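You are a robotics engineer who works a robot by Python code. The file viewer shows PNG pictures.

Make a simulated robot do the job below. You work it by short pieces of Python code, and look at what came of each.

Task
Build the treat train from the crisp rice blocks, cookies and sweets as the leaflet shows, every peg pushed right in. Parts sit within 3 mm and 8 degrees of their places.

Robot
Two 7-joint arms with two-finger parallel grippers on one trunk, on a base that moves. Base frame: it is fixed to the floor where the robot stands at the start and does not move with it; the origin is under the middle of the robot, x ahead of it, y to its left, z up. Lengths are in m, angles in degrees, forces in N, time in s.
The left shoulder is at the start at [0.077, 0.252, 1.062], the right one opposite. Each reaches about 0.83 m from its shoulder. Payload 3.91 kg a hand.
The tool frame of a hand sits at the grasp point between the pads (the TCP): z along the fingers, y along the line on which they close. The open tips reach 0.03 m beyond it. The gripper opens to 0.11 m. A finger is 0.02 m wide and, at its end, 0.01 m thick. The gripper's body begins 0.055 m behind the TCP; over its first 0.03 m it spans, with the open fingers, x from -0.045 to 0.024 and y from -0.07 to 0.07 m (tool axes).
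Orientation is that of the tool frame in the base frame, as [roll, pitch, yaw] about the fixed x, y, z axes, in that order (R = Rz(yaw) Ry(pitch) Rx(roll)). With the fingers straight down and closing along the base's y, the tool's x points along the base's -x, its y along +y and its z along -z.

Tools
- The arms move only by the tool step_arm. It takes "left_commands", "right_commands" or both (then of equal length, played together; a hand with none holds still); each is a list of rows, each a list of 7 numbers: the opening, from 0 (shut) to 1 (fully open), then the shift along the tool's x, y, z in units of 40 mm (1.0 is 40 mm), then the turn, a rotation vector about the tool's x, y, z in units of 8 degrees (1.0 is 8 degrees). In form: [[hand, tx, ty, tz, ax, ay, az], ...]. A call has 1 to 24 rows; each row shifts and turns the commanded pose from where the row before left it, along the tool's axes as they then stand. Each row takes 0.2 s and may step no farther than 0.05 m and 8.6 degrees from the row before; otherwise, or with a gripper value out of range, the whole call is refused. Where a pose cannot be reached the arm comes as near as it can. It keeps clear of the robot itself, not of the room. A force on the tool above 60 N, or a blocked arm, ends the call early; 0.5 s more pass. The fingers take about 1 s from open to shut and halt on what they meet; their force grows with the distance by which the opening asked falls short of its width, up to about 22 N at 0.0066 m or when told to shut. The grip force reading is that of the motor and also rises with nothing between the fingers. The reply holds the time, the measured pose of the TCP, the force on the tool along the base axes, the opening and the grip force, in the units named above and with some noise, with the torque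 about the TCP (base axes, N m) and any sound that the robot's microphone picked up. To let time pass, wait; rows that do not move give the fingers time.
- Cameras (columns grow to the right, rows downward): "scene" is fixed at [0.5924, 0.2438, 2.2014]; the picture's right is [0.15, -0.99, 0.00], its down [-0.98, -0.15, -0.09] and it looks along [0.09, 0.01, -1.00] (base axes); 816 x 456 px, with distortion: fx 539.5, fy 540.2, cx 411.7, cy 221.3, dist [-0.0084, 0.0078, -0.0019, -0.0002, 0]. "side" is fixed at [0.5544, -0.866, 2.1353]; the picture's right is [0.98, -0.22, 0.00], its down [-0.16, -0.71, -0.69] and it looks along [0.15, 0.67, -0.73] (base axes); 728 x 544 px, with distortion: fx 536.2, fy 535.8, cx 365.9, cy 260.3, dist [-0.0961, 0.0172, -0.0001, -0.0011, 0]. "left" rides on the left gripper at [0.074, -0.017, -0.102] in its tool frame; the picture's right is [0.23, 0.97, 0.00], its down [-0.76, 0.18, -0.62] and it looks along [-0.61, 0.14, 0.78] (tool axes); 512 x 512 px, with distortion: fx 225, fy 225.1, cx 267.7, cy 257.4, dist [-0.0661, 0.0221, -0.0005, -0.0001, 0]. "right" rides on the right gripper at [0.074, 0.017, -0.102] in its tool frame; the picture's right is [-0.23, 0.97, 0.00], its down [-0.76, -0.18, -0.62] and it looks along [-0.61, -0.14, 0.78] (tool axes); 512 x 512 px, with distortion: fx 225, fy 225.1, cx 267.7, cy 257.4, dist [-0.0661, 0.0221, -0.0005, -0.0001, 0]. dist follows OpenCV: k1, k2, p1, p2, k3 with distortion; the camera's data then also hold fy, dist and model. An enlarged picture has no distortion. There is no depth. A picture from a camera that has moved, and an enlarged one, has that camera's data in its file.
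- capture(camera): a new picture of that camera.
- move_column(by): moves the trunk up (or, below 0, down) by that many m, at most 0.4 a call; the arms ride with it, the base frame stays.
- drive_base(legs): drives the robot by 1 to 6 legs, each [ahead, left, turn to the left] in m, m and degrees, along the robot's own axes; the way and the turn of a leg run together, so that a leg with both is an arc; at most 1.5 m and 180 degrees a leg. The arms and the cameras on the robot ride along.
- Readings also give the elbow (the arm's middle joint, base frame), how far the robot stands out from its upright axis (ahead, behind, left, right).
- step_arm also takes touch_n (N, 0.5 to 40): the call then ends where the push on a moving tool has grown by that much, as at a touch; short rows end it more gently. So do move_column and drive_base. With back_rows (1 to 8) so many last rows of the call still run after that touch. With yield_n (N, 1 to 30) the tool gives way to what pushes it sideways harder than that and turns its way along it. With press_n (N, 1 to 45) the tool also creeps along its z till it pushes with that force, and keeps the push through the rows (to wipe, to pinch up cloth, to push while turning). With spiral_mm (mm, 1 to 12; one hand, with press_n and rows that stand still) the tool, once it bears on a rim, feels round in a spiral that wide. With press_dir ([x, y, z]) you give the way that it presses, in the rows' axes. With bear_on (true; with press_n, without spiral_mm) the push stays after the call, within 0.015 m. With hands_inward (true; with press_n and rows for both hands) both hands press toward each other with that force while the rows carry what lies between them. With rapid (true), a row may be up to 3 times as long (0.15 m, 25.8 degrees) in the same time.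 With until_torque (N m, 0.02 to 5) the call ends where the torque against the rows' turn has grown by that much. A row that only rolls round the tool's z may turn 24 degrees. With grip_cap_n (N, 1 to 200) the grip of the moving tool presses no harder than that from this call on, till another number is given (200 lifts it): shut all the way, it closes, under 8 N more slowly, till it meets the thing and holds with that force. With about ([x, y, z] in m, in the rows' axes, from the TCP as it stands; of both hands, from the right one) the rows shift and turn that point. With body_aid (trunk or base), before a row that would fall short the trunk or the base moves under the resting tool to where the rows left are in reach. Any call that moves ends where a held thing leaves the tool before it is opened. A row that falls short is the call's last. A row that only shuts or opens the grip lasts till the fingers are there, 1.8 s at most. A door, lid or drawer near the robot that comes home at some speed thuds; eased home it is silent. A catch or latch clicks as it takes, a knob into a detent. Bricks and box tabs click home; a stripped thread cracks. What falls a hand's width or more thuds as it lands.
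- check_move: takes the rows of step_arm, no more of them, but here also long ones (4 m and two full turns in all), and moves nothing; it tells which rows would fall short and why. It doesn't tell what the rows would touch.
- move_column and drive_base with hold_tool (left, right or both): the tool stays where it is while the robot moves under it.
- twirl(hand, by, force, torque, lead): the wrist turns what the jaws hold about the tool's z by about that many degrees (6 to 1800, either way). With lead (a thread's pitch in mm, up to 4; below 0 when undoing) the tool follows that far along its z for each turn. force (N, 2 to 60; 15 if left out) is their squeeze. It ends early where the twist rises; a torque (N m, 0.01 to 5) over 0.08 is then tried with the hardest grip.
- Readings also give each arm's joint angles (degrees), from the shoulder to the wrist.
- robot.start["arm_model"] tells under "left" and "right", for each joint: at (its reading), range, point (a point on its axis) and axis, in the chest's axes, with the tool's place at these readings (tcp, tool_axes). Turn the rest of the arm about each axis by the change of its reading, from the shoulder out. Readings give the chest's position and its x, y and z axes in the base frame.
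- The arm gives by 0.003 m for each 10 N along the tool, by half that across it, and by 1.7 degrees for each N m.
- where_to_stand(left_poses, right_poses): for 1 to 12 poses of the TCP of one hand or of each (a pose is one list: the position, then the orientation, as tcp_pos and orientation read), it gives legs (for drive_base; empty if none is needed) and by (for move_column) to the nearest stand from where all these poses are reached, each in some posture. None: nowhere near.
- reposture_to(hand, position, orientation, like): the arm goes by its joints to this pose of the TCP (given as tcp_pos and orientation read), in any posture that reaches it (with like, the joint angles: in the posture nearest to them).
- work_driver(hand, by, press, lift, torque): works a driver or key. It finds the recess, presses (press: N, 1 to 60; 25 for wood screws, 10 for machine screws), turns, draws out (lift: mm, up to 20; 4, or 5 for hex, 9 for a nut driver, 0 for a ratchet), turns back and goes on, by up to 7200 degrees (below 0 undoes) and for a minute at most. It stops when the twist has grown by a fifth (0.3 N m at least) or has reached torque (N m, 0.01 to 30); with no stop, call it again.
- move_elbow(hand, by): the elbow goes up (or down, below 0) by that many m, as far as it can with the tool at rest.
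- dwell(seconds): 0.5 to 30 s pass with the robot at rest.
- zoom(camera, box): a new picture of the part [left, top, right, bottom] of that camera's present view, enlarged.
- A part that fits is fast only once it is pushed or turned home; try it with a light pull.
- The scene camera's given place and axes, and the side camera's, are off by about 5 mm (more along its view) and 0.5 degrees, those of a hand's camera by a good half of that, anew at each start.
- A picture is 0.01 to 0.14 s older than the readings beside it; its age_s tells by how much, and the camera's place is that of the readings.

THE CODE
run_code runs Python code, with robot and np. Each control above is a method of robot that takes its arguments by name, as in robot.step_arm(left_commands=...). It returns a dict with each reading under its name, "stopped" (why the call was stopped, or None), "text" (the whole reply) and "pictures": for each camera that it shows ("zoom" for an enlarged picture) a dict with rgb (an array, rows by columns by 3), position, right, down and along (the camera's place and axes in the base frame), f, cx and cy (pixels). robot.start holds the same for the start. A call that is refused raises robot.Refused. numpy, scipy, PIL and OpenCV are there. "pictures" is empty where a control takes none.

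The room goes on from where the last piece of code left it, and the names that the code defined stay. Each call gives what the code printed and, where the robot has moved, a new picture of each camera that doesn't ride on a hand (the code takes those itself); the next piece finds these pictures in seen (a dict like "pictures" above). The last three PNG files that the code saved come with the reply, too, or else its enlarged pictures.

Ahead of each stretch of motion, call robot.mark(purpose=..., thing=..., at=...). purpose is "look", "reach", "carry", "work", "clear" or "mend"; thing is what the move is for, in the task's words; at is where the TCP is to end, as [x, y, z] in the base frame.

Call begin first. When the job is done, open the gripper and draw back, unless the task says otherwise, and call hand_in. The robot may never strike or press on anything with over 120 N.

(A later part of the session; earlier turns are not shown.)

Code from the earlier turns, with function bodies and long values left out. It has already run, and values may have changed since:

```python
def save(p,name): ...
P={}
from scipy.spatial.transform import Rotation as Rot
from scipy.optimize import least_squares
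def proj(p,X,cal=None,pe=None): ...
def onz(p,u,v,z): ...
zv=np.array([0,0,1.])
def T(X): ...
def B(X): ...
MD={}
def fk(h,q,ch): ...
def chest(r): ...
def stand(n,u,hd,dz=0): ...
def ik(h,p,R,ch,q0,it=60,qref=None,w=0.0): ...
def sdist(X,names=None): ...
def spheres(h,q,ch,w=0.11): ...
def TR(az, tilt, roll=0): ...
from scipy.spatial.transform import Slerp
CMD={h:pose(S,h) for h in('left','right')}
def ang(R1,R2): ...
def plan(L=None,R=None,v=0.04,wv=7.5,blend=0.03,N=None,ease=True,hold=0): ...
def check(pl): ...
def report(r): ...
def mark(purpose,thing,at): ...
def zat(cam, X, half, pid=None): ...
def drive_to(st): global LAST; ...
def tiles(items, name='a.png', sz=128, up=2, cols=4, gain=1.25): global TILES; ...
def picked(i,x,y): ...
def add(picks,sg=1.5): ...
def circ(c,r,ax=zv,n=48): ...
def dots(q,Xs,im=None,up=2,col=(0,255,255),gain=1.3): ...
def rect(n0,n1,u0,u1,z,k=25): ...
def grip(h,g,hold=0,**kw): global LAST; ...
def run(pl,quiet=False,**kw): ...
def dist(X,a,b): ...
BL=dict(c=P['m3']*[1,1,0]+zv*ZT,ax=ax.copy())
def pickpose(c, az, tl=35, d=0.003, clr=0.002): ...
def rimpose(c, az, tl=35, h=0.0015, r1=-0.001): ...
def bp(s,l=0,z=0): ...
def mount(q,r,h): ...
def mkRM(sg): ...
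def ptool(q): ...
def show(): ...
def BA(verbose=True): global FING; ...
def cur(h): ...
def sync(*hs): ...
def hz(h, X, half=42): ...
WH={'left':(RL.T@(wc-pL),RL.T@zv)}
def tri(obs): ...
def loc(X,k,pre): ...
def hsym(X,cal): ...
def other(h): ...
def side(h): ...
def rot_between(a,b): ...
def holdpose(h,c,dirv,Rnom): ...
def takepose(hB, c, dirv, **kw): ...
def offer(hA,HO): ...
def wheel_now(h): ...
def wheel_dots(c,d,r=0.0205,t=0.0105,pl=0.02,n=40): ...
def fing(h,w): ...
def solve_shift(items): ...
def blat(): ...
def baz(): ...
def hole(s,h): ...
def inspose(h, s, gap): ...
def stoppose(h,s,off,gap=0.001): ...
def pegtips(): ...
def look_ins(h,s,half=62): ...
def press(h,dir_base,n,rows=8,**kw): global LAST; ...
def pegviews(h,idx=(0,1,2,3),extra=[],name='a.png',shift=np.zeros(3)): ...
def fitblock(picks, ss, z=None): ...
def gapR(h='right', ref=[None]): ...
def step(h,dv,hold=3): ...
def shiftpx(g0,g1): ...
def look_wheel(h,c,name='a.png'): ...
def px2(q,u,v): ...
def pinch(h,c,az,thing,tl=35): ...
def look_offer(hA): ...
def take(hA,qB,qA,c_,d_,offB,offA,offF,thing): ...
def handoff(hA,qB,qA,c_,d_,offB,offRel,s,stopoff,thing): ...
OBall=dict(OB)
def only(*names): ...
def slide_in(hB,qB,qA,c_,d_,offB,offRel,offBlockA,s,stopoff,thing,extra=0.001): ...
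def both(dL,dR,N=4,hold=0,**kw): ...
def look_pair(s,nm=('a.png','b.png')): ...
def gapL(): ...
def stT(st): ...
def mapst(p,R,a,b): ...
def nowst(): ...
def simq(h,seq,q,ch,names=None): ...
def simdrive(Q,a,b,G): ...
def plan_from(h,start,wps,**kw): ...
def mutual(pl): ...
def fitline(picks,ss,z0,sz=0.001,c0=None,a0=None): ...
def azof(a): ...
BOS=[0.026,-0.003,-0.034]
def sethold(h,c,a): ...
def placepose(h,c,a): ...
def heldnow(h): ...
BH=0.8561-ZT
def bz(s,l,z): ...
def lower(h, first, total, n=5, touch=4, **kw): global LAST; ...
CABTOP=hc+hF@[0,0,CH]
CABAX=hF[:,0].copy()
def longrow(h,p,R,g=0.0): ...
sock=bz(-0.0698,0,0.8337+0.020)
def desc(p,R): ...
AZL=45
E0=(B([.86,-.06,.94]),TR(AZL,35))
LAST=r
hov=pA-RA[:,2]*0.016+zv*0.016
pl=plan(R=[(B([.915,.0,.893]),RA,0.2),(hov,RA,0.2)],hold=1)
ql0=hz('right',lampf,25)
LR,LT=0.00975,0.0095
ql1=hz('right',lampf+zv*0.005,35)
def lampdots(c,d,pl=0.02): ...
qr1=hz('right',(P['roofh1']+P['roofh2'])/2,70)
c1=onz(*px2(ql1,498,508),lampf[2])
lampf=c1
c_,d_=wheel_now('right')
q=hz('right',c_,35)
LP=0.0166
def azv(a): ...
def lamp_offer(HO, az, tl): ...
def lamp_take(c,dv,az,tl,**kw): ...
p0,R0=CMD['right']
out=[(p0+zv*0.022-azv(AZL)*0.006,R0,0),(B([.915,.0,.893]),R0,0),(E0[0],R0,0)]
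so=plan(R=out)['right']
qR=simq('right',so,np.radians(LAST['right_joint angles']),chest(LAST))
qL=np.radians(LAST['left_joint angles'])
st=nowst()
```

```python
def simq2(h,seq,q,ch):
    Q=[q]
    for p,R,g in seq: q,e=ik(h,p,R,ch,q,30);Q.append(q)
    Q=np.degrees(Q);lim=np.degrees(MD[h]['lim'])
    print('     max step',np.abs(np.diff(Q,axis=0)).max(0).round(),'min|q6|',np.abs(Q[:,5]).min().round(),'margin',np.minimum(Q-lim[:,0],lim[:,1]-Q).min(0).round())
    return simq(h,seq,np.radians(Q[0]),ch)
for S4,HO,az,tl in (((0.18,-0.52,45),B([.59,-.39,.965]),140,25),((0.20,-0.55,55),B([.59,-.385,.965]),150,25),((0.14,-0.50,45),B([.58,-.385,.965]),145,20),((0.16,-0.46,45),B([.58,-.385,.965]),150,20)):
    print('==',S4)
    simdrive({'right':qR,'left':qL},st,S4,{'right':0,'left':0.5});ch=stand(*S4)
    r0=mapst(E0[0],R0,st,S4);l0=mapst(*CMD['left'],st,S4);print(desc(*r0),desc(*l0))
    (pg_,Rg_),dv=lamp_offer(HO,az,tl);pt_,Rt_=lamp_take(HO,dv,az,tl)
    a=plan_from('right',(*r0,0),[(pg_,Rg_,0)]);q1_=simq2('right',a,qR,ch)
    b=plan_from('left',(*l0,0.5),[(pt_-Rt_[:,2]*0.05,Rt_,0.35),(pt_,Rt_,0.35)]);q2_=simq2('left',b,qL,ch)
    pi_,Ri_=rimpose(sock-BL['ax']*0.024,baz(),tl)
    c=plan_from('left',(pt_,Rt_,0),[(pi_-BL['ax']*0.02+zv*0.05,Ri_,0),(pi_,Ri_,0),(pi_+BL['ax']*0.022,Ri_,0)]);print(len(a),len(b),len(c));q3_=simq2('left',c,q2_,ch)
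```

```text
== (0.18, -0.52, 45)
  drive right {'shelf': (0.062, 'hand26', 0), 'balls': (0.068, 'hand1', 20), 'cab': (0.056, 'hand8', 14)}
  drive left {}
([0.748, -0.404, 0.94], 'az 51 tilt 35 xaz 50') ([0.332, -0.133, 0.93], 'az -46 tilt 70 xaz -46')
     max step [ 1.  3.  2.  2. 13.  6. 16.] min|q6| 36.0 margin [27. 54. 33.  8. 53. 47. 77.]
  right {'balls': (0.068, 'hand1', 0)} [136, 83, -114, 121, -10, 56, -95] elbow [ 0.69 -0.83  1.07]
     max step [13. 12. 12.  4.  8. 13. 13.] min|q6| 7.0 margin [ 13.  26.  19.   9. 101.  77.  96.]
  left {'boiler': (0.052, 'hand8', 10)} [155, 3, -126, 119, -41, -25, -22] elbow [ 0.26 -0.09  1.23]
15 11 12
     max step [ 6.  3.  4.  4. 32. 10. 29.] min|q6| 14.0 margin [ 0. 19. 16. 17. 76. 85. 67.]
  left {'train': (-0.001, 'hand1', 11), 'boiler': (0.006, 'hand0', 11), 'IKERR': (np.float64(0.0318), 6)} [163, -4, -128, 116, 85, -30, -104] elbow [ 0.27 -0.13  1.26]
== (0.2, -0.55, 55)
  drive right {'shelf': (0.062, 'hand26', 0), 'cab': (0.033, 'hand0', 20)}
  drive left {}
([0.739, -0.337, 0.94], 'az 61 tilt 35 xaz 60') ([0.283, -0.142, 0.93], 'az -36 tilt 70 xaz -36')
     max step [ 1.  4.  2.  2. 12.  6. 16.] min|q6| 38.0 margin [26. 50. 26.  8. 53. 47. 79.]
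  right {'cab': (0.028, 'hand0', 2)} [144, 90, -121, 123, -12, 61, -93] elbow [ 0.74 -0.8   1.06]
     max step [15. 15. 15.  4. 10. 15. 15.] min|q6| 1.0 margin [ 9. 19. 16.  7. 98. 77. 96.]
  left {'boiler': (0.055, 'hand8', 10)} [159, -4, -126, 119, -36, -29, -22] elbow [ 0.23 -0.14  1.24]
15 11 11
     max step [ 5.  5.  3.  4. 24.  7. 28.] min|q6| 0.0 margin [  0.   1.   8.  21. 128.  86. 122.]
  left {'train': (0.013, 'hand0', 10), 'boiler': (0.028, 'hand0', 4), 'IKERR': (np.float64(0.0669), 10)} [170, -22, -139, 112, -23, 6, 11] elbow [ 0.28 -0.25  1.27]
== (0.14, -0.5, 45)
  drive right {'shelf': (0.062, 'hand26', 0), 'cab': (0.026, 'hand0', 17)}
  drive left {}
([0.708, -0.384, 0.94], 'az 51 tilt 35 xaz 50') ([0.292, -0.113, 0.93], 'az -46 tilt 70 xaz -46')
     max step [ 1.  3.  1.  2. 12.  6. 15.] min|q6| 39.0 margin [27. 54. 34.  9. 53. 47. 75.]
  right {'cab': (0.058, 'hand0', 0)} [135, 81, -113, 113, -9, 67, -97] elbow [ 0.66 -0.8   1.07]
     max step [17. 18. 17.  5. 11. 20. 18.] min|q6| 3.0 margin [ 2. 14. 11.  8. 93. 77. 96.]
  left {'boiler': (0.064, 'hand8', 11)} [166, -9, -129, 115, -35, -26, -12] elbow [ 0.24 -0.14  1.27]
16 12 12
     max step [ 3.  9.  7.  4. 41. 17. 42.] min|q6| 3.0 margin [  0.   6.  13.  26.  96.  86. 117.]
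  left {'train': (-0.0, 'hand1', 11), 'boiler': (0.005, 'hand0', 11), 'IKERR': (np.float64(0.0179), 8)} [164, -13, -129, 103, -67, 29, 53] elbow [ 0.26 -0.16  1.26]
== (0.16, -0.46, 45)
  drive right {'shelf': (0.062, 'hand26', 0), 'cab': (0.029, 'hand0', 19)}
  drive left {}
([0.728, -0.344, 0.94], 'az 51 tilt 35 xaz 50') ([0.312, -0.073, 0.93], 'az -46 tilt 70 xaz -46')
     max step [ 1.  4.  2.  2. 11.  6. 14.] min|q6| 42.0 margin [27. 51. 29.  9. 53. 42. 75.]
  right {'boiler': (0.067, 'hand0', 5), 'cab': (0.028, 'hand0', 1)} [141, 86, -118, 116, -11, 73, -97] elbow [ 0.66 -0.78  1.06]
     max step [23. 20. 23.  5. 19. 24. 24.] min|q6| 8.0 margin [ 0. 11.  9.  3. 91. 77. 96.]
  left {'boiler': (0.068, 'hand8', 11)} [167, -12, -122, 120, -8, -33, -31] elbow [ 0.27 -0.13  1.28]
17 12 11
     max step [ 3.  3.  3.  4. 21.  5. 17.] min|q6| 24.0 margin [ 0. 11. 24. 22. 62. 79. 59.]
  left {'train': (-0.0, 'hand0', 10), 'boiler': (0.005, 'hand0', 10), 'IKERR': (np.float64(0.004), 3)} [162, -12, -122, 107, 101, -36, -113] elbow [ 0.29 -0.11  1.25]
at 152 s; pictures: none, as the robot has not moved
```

```python
def ike(h,p,R,ch,q0,ze):
    lim=MD[h]['lim']
    def f(q):
        pc,Rc,ps,axs=fk(h,q,ch);return np.r_[p-pc,0.2*Rot.from_matrix(R@Rc.T).as_rotvec(),0.01*(ps[3][2]-ze),1e-5*(q-q0)]
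    s=least_squares(f,np.clip(q0,lim[:,0]+1e-6,lim[:,1]-1e-6),bounds=(lim[:,0],lim[:,1]),max_nfev=30);return s.x,np.linalg.norm(s.fun[:6])
def simq3(h,seq,q,ch,ze=1.08):
    Q=[q];W={};E=0
    for i,(p,R,g) in enumerate(seq):
        q,e=ike(h,p,R,ch,q,ze);Q.append(q);E=max(E,e);C,rr,nm=spheres(h,q,ch,g*0.11)
        for k,d in sdist(T(C)).items():
            d=d-rr
            if k=='table': d[:8]=9
            j=d.argmin()
            if k not in W or d[j]<W[k][0]: W[k]=(round(float(d[j]),3),nm[j]+str(j),i)
    Qd=np.degrees(Q);lim=np.degrees(MD[h]['lim'])
    print(' ',h,len(seq),'err %.4f'%E,'step',np.abs(np.diff(Qd[1:],axis=0)).max(0).round().astype(int).tolist(),'min q6',Qd[:,5].min().round(),'margin',np.minimum(Qd-lim[:,0],lim[:,1]-Qd).min(0).round().astype(int).tolist(),'end',Qd[-1].round().astype(int).tolist(),'elb',np.round(T(fk(h,q,ch)[2][3]),2),{k:v for k,v in W.items() if v[0]<0.06});return q
def lamp_offer(HO,az,beta):
    e=azv(az);b=np.radians(beta);dv=-e*np.cos(b)+zv*np.sin(b)
    return holdpose('right',HO,dv,TR(az,125-beta)),dv
for S4,HO,az,tl,beta in (((0.10,-0.45,25),B([.59,-.39,.97]),120,20,35),((0.10,-0.40,10),B([.58,-.38,.97]),105,20,35),((0.08,-0.48,25),B([.58,-.39,.97]),125,20,35),((0.12,-0.52,35),B([.58,-.39,.97]),135,20,35),((0.06,-0.42,15),B([.57,-.38,.97]),115,20,35)):
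    print('==',S4)
    simdrive({'right':qR},st,S4,{'right':0,'left':0.5});ch=stand(*S4)
    r0=mapst(E0[0],R0,st,S4);l0=mapst(*CMD['left'],st,S4)
    (pg_,Rg_),dv=lamp_offer(HO,az,beta);pt_,Rt_=lamp_take(HO,dv,az,tl)
    a=plan_from('right',(*r0,0),[(pg_,Rg_,0)]);q1_=simq3('right',a,qR,ch)
    b=plan_from('left',(*l0,0.5),[(pt_-Rt_[:,2]*0.05,Rt_,0.35),(pt_,Rt_,0.35)]);q2_=simq3('left',b,qL,ch)
    pi_,Ri_=rimpose(sock-BL['ax']*0.022,baz(),tl)
    c=plan_from('left',(pt_,Rt_,0),[(pi_-BL['ax']*0.02+zv*0.05,Ri_,0),(pi_,Ri_,0),(pi_+BL['ax']*0.02,Ri_,0)]);q3_=simq3('left',c,q2_,ch)
```

```text
== (0.1, -0.45, 25)
  drive right {'shelf': (0.062, 'hand26', 0), 'balls': (0.066, 'hand1', 20), 'cab': (0.056, 'hand8', 10)}
  right 16 err 0.0000 step [5, 4, 7, 4, 19, 8, 22] min q6 24.0 margin [14, 63, 19, 10, 52, 47, 59] end [133, 64, -118, 105, 13, 57, -113] elb [ 0.55 -0.83  1.08] {}
  left 10 err 0.0000 step [4, 7, 7, 5, 14, 5, 18] min q6 26.0 margin [32, 43, 27, 14, 76, 76, 88] end [125, 20, -89, 105, -88, 36, 1] elb [0.32 0.02 1.08] {}
  left 13 err 0.0000 step [0, 1, 5, 3, 6, 6, 11] min q6 36.0 margin [44, 39, 52, 23, 55, 28, 97] end [126, 16, -95, 112, -107, 79, 73] elb [0.33 0.01 1.08] {'train': (-0.0, 'hand1', 12), 'boiler': (0.005, 'hand0', 12)}
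== (0.1, -0.4, 10)
  drive right {'shelf': (0.062, 'hand26', 0), 'balls': (0.066, 'hand0', 18), 'cab': (0.057, 'hand8', 9)}
  right 16 err 0.0000 step [2, 4, 3, 4, 25, 7, 28] min q6 17.0 margin [27, 67, 32, 9, 52, 47, 55] end [130, 53, -115, 107, 19, 45, -117] elb [ 0.48 -0.84  1.08] {}
  left 8 err 0.0000 step [4, 7, 9, 4, 13, 5, 18] min q6 30.0 margin [32, 58, 28, 14, 87, 75, 89] end [126, 35, -90, 113, -77, 36, -12] elb [0.39 0.07 1.08] {'boiler': (0.058, 'hand0', 2)}
  left 15 err 0.0000 step [1, 2, 5, 3, 8, 6, 13] min q6 36.0 margin [44, 49, 52, 13, 54, 22, 80] end [126, 26, -95, 124, -109, 85, 89] elb [0.42 0.03 1.08] {'train': (-0.0, 'hand1', 14), 'boiler': (0.005, 'hand0', 14)}
== (0.08, -0.48, 25)
  drive right {'shelf': (0.062, 'hand26', 0), 'balls': (0.066, 'hand1', 20), 'cab': (0.056, 'hand8', 9)}
  right 16 err 0.0000 step [3, 4, 5, 4, 19, 8, 22] min q6 25.0 margin [24, 65, 31, 11, 53, 47, 60] end [131, 55, -116, 97, 13, 62, -112] elb [ 0.56 -0.82  1.08] {}
  left 10 err 0.0000 step [3, 7, 7, 5, 15, 5, 19] min q6 26.0 margin [33, 46, 28, 14, 72, 76, 88] end [126, 23, -89, 107, -92, 36, 6] elb [0.29 0.01 1.08] {}
  left 13 err 0.0000 step [0, 1, 5, 3, 5, 6, 9] min q6 36.0 margin [44, 42, 52, 26, 56, 30, 103] end [126, 19, -95, 109, -106, 77, 67] elb [ 0.3  -0.01  1.08] {'train': (-0.0, 'hand1', 12), 'boiler': (0.005, 'hand0', 12)}
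== (0.12, -0.52, 35)
  drive right {'shelf': (0.062, 'hand26', 0), 'balls': (0.066, 'hand1', 20), 'cab': (0.056, 'hand8', 11)}
  right 16 err 0.0000 step [7, 4, 9, 3, 18, 8, 21] min q6 26.0 margin [9, 62, 15, 10, 53, 47, 60] end [133, 64, -118, 105, 11, 62, -112] elb [ 0.63 -0.82  1.08] {}
  left 10 err 0.0000 step [3, 8, 7, 5, 19, 6, 23] min q6 23.0 margin [36, 42, 31, 12, 61, 75, 90] end [125, 19, -89, 112, -103, 38, 20] elb [ 0.26 -0.02  1.08] {}
  left 11 err 0.0000 step [0, 2, 5, 3, 2, 7, 7] min q6 38.0 margin [44, 39, 52, 26, 56, 33, 110] end [126, 16, -95, 108, -105, 75, 60] elb [ 0.27 -0.03  1.08] {'train': (-0.0, 'hand1', 10), 'boiler': (0.005, 'hand0', 10)}
== (0.06, -0.42, 15)
  drive right {'shelf': (0.062, 'hand26', 0), 'balls': (0.066, 'hand1', 17), 'cab': (0.056, 'hand8', 9)}
  right 16 err 0.0000 step [2, 5, 3, 5, 20, 8, 23] min q6 23.0 margin [27, 67, 32, 11, 52, 47, 59] end [130, 50, -115, 95, 16, 59, -113] elb [ 0.49 -0.81  1.08] {}
  left 9 err 0.0000 step [4, 7, 8, 5, 14, 5, 18] min q6 27.0 margin [32, 52, 28, 14, 79, 76, 88] end [126, 29, -90, 108, -85, 36, -2] elb [0.33 0.05 1.08] {}
  left 14 err 0.0000 step [0, 1, 5, 3, 6, 6, 11] min q6 36.0 margin [44, 44, 52, 23, 55, 26, 92] end [126, 21, -95, 112, -108, 80, 77] elb [0.36 0.02 1.08] {'train': (-0.0, 'hand1', 13), 'boiler': (0.005, 'hand0', 13)}
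at 152 s; pictures: none, as the robot has not moved
```

```python
S4=(0.10,-0.45,25)
pl=plan(R=out)
mark('carry','yellow lamp',E0[0])
r=run(pl)
c_,d_=wheel_now('right');q=hz('right',c_,35);save(dots(q,lampdots(c_,d_,LP),gain=1.5),'a.png')
if r['right_gripper_width']>0.003 and not r['stopped']:
    mark('carry','yellow lamp',mapst(*CMD['right'],nowst(),S4)[0])
    r=drive_to(S4)
```

```text
t 154.0 stopped: None
left T [0.4729 0.2501 0.9297] err mm [ 0.2 -0.1 -0.8] deg 0.12 F [ 0.4  0.1 -0.4] w 0.0552 gf 0.0 q [111, 78, -91, 130, -32, 38, -77] elb [0.06 0.44 1.04]
right T [ 0.8617 -0.0599  0.94  ] err mm [1.7 0.1 0. ] deg 0.15 F [ 0.7 -0.2 -0.2] w 0.0046 gf 21.3 q [144, 76, -107, 133, -111, 68, 56] elb [ 0.78 -0.45  1.09]
right joints allow a turn about the tool's z of: [110.0, -230.0]
leg [-0.33163172 -0.18210543] -14.362363324558586
stand [ 0.09434514 -0.44525846  0.        ] 24.66236332455859
t 156.7 stopped: None
left T [ 0.373  -0.1355  0.9295] err mm [0. 0. 0.] deg 0.00 F [-0.9  0.2 -0.1] w 0.0552 gf 0.0 q [111, 78, -91, 130, -32, 38, -77] elb [0.02 0.15 1.04]
right T [ 0.6715 -0.5349  0.9409] err mm [0. 0. 0.] deg 0.00 F [-0.3  0.4 -0.6] w 0.0046 gf 22.2 q [144, 76, -107, 133, -111, 68, 55] elb [ 0.5  -0.89  1.09]
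at 157 s; pictures: scene, side, a.png
```

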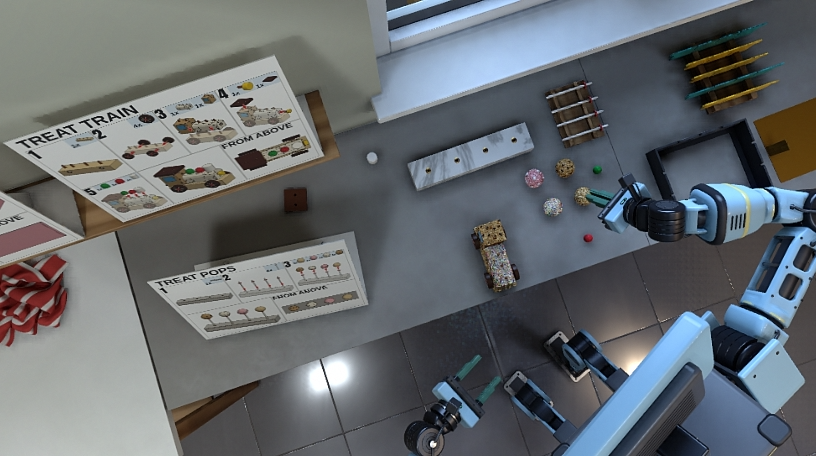

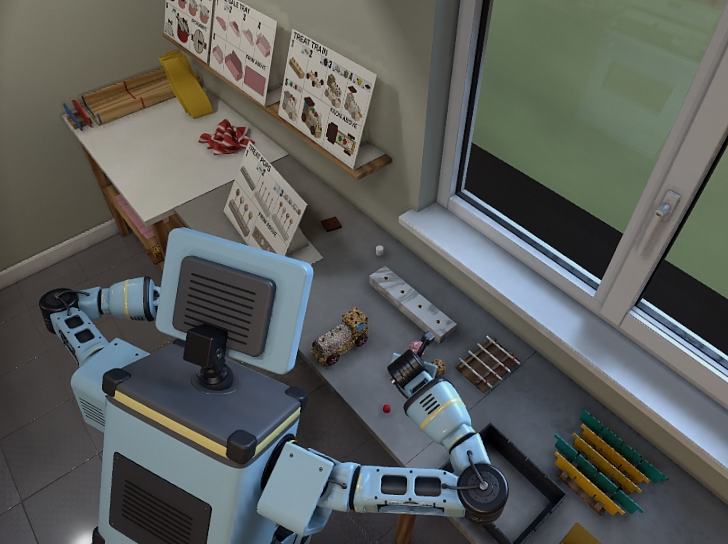

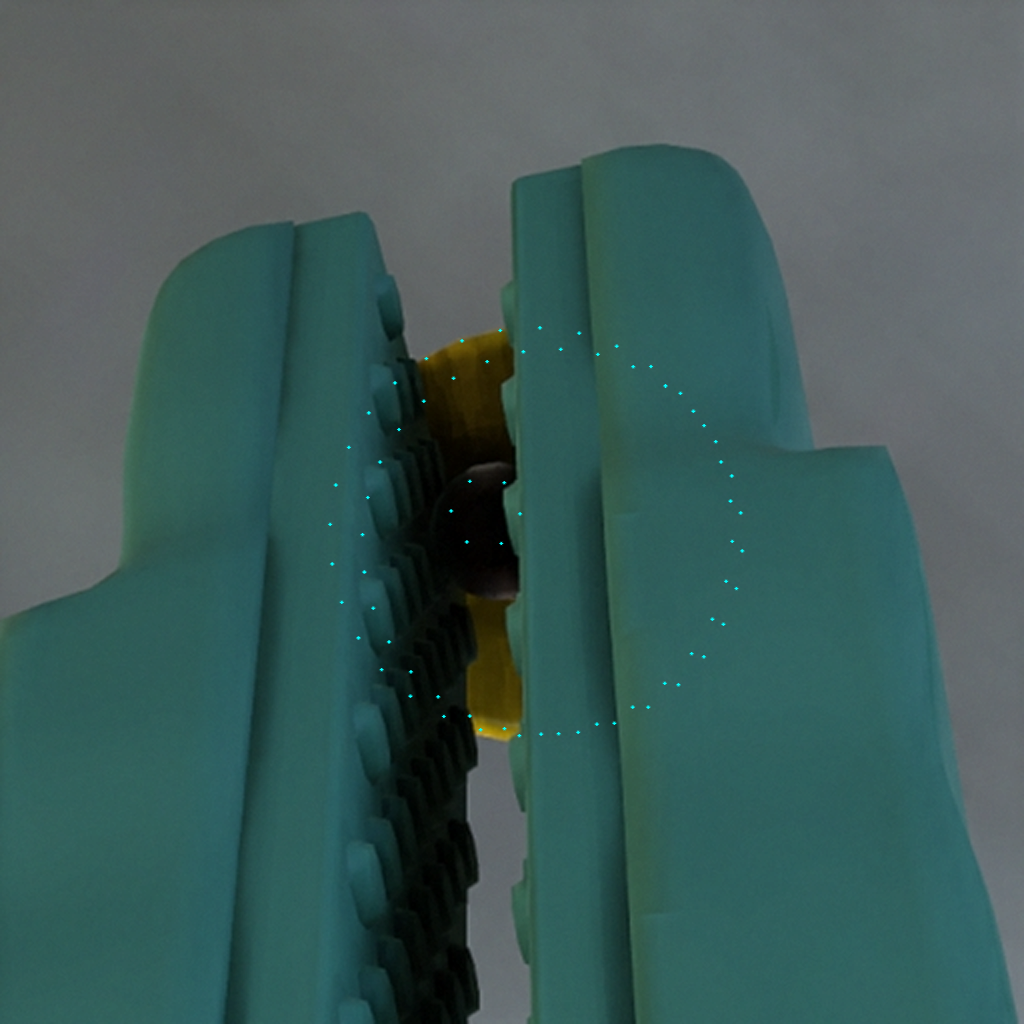

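```python
qL0=hz('left',sock+zv*0.012,32);qS0=zat('side',sock+zv*0.012,14);qL0w=hz('left',bz(0,0,0.86),70)
bc=-0.0218
BPT=[bz(bc+o,0,0.8337+BH) for o in BOS]
save(dots(qL0,np.vstack([circ(sock,0.0035,BL['ax'],16),BPT]),gain=1.4),'a.png')
save(dots(qS0,np.vstack([circ(sock,0.0035,BL['ax'],16),BPT]),up=1,gain=1.8),'b.png')
save(dots(qL0w,np.vstack([circ(sock,0.0035,BL['ax'],16),BPT,[CABTOP+CABAX*0.013,CABTOP-CABAX*0.013]]),gain=1.4),'c.png')
```

```text
at 157 s; pictures: a.png, b.png, c.png
```

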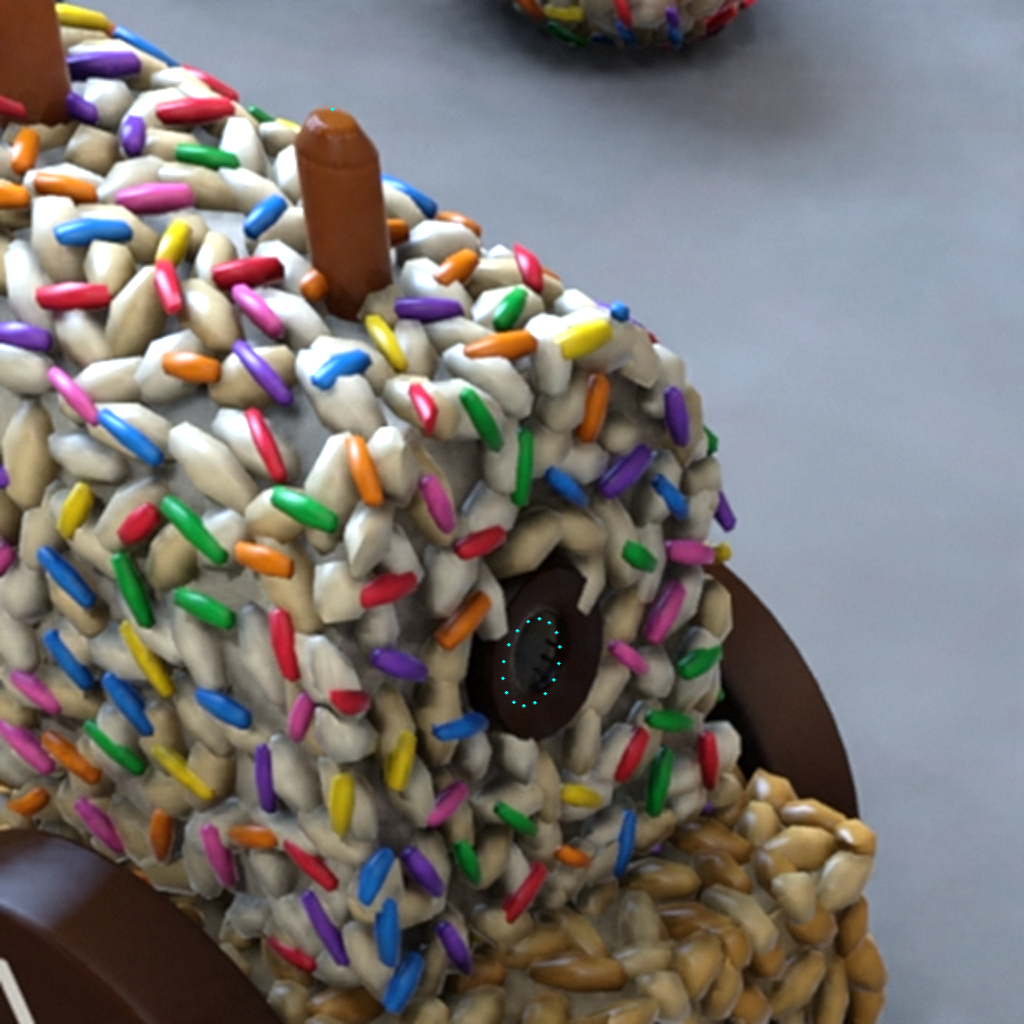

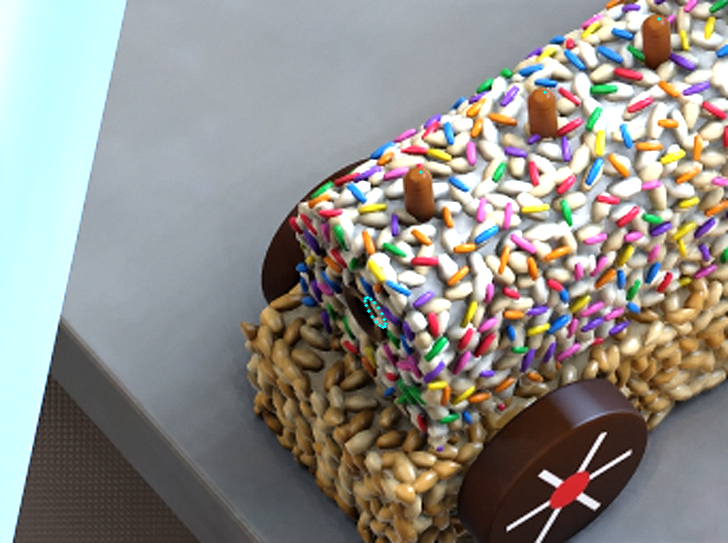

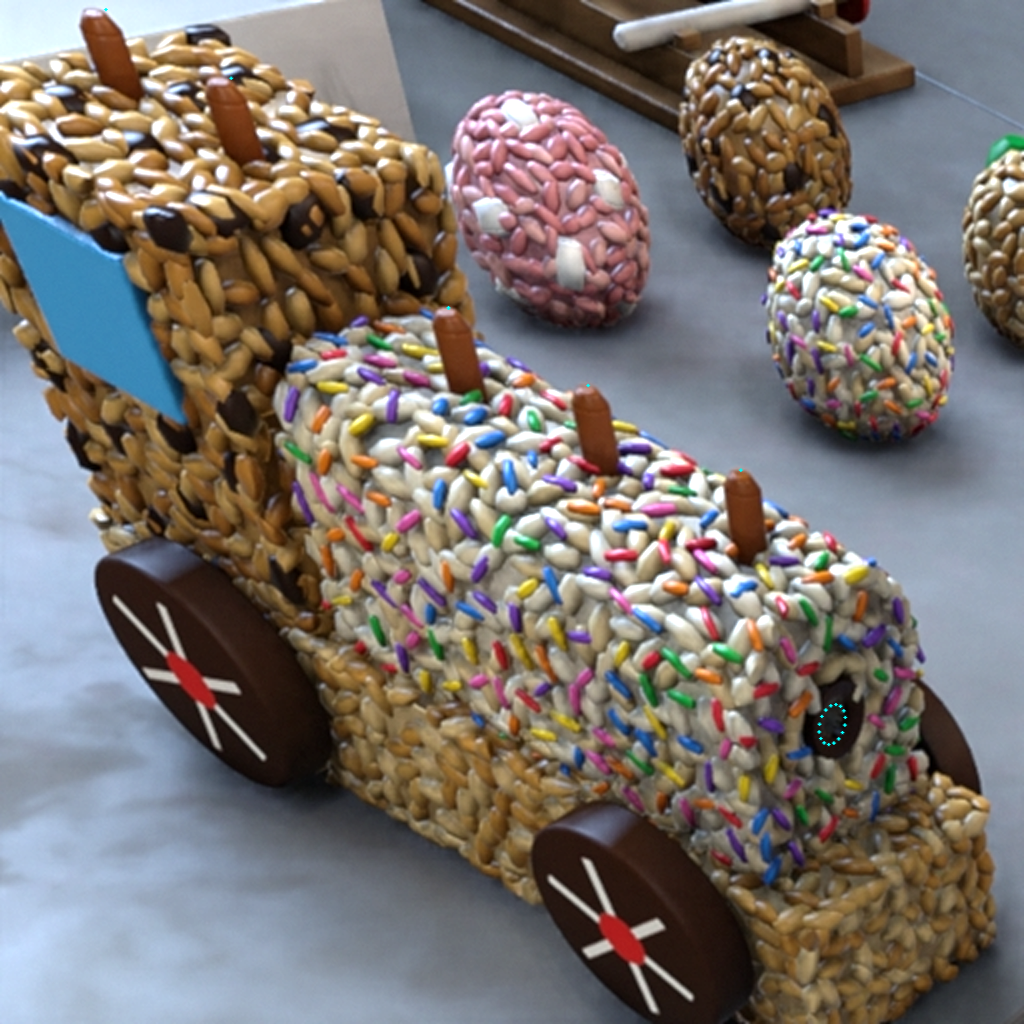

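```python
def onmid(o,l=0):
    q,u,v=o;a=onz(q,u,v,0.8);b=onz(q,u,v,0.9);n_=blat();t=((bz(0,l,0)-a)@n_)/((b-a)@n_);return a+t*(b-a)
for l in(0,-0.001,0.001):
    Xs=onmid(px2(qL0,536,651),l);Xp=onmid(px2(qL0,329,119),l)
    print(l,np.round(T(Xs),4),np.round(T(Xp),4),'rel s,z',round((Xs-Xp)@BL['ax'],4),round(Xs[2]-Xp[2],4))
Xs=onmid(px2(qL0,536,651));Xp=onmid(px2(qL0,329,119))
SOCKREL=((Xs-Xp)@BL['ax'],Xs[2]-Xp[2])
HO=B([.59,-.39,.97]);AZH=120;TLL=20
sync()
(pg_,Rg_),dv=lamp_offer(HO,AZH,35);pt_,Rt_=lamp_take(HO,dv,AZH,TLL)
pl=plan(R=[(pg_,Rg_,0)],L=[(B([0.50,-0.27,0.995]),Slerp([0,1],Rot.from_matrix([CMD['left'][1],Rt_]))(0.7).as_matrix(),0.4),(pt_-Rt_[:,2]*0.028,Rt_,0.33)],hold=1)
for h in pl: simq3(h,pl[h],np.radians(LAST[h+'_joint angles']),chest(LAST))
mutual(pl);check(pl)
```

```text
0 [ 0.5494 -0.2747  0.855 ] [ 0.5645 -0.275   0.8892] rel s,z -0.0151 -0.0342
-0.001 [ 0.5503 -0.2757  0.8541] [ 0.5655 -0.276   0.8885] rel s,z -0.0152 -0.0344
0.001 [ 0.5485 -0.2737  0.8558] [ 0.5635 -0.274   0.8899] rel s,z -0.015 -0.0341
  left 17 err 0.0000 step [3, 4, 5, 3, 7, 2, 10] min q6 26.0 margin [31, 46, 25, 13, 78, 76, 85] end [125, 23, -86, 108, -86, 39, 0] elb [0.31 0.04 1.08] {}
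  right 17 err 0.0000 step [5, 4, 7, 4, 19, 8, 22] min q6 25.0 margin [16, 63, 22, 10, 53, 47, 59] end [133, 63, -118, 104, 13, 58, -113] elb [ 0.55 -0.83  1.08] {}
  between arms (0.035, 'hand0', 'hand1', 16)
every row is in reach
at 157 s; pictures: scene, side
```

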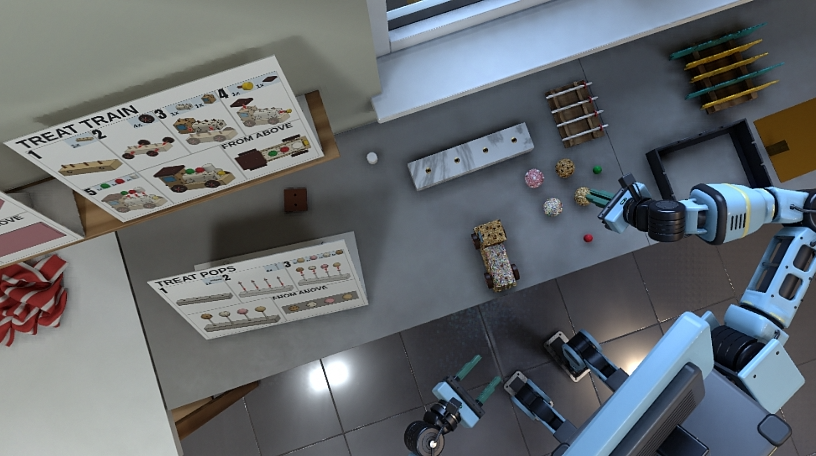

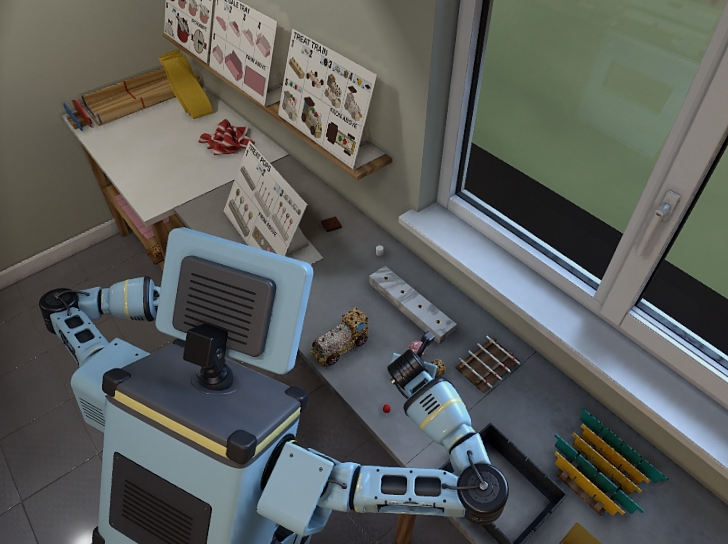

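```python
mark('carry','yellow lamp',pg_)
r=run(pl)
def lamp_look(hA='right'):
    c_,d_=wheel_now(hA);hB=other(hA);qB=hz(hB,c_,32);qA=hz(hA,c_,60)
    save(dots(qB,lampdots(c_,d_,LP),gain=1.3),'a.png');save(dots(qA,np.vstack([lampdots(c_,d_,LP),fing(hB,LAST[hB+'_gripper_width'])]),gain=1.3),'b.png')
    print('other fingers predicted',np.round(proj(qA,fing(hB,LAST[hB+'_gripper_width']))*2+.5).tolist());return qB,qA,c_,d_
qB,qA,c_,d_=lamp_look()
qs=zat('side',c_,14);save(dots(qs,lampdots(c_,d_,LP),up=1),'c.png')
```

```text
t 161.2 stopped: None
left T [ 0.5627 -0.3429  0.9934] err mm [-0.3  0.5  0. ] deg 0.15 F [ 0.8 -0.2  0.3] w 0.036 gf 0.0 q [146, 20, -110, 108, -61, 18, -12] elb [0.3  0.02 1.18]
right T [ 0.6083 -0.4181  0.9799] err mm [ 2.  -0.3  0.5] deg 0.29 F [0.1 0.4 0.2] w 0.0046 gf 22.0 q [112, 65, -92, 104, 0, 58, -102] elb [ 0.54 -0.84  1.03]
left joints allow a turn about the tool's z of: [170.0, -290.0]|right joints allow a turn about the tool's z of: [300.0, -120.0]
other fingers predicted [[694.0, 309.0], [326.0, 384.0], [676.0, 199.0], [269.0, 287.0]]
at 161 s; pictures: scene, side, a.png, b.png, c.png
```

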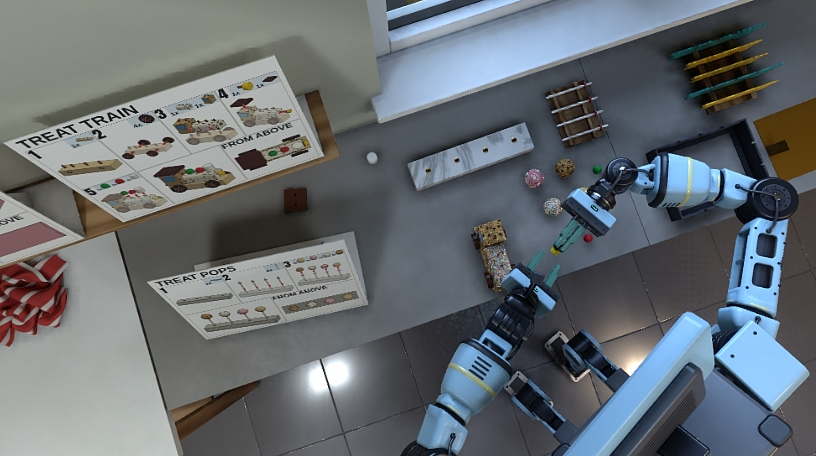

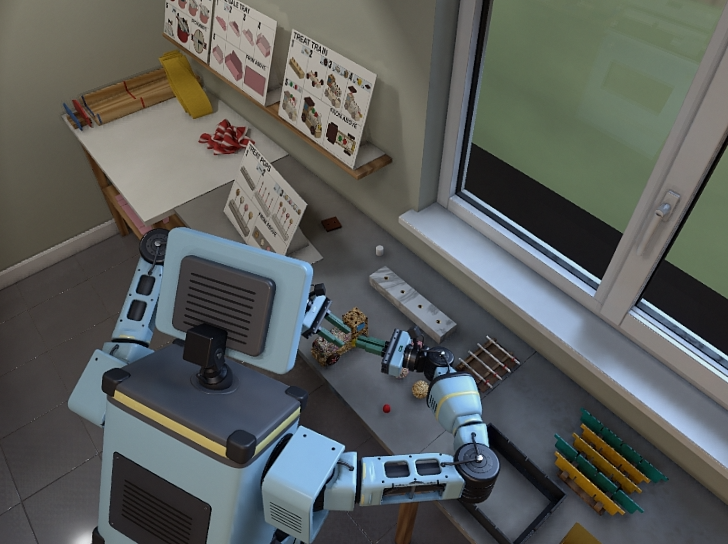

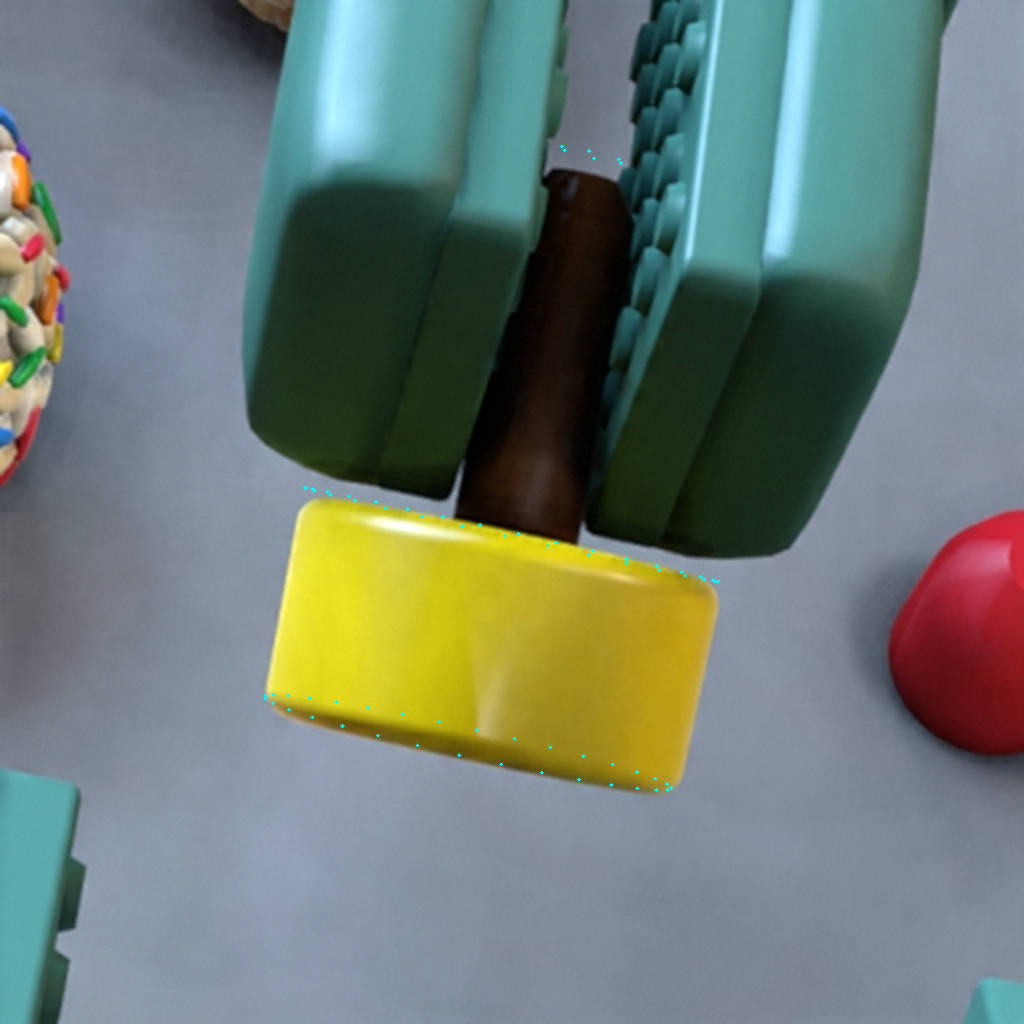

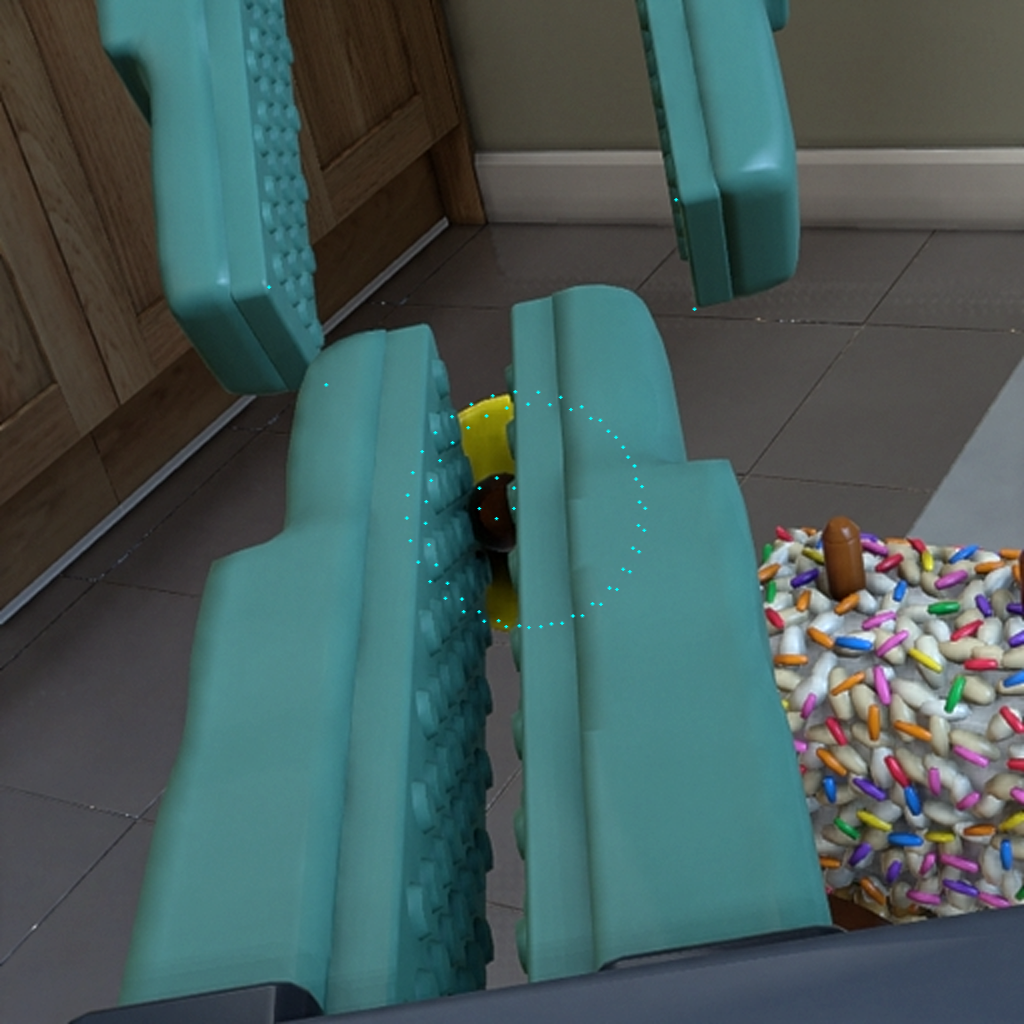

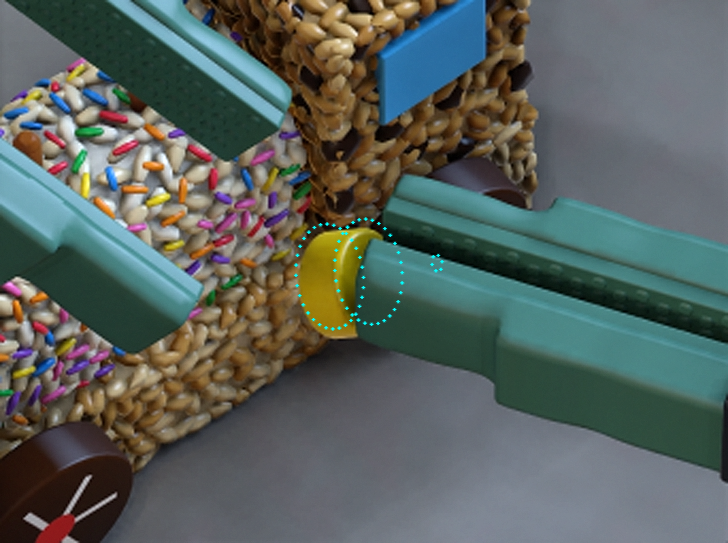

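```python
LP=0.016;LT=0.0097
e=solve_shift([(qA,c_,(0,3),1)]);p,R=cur('right');WH['right']=(WH['right'][0]+R.T@e,WH['right'][1])
dl=solve_shift([(qB,c_,(-1,4),1),(qA,c_,(-1,3),1)])
sync('left');pb_,Rb_=lamp_take(c_+dl,d_,AZH,TLL,h=0.0015,r1=-0.003)
print('turn',ang(Rb_,CMD['left'][1]))
mark('reach','yellow lamp',pb_)
run(plan(L=[(pb_,Rb_,0.33)],N=3,hold=1))
qB,qA,c_,d_=lamp_look()
```

```text
shift mm [ 0.02 -0.13 -0.21] res px [-0. -0.]
shift mm [-0.05 -0.   -0.29] res px [ 0.7  0.1  1.2 -0.1]
turn 0.34383199990168867
t 162.4 stopped: None
left T [ 0.5769 -0.3653  0.9765] err mm [ 0.  -2.   0.3] deg 0.32 F [ 0.1 -0.4  0.1] w 0.036 gf 0.1 q [145, 15, -112, 104, -62, 16, -11] elb [0.32 0.   1.18]
right T [ 0.6082 -0.4181  0.98  ] err mm [ 1.9 -0.3  0.6] deg 0.29 F [ 0.6  0.  -0.5] w 0.0046 gf 22.5 q [112, 65, -92, 104, 0, 58, -102] elb [ 0.54 -0.84  1.03]
left joints allow a turn about the tool's z of: [170.0, -300.0]
other fingers predicted [[757.0, 596.0], [363.0, 667.0], [744.0, 513.0], [306.0, 595.0]]
at 162 s; pictures: scene, side, a.png, b.png
```

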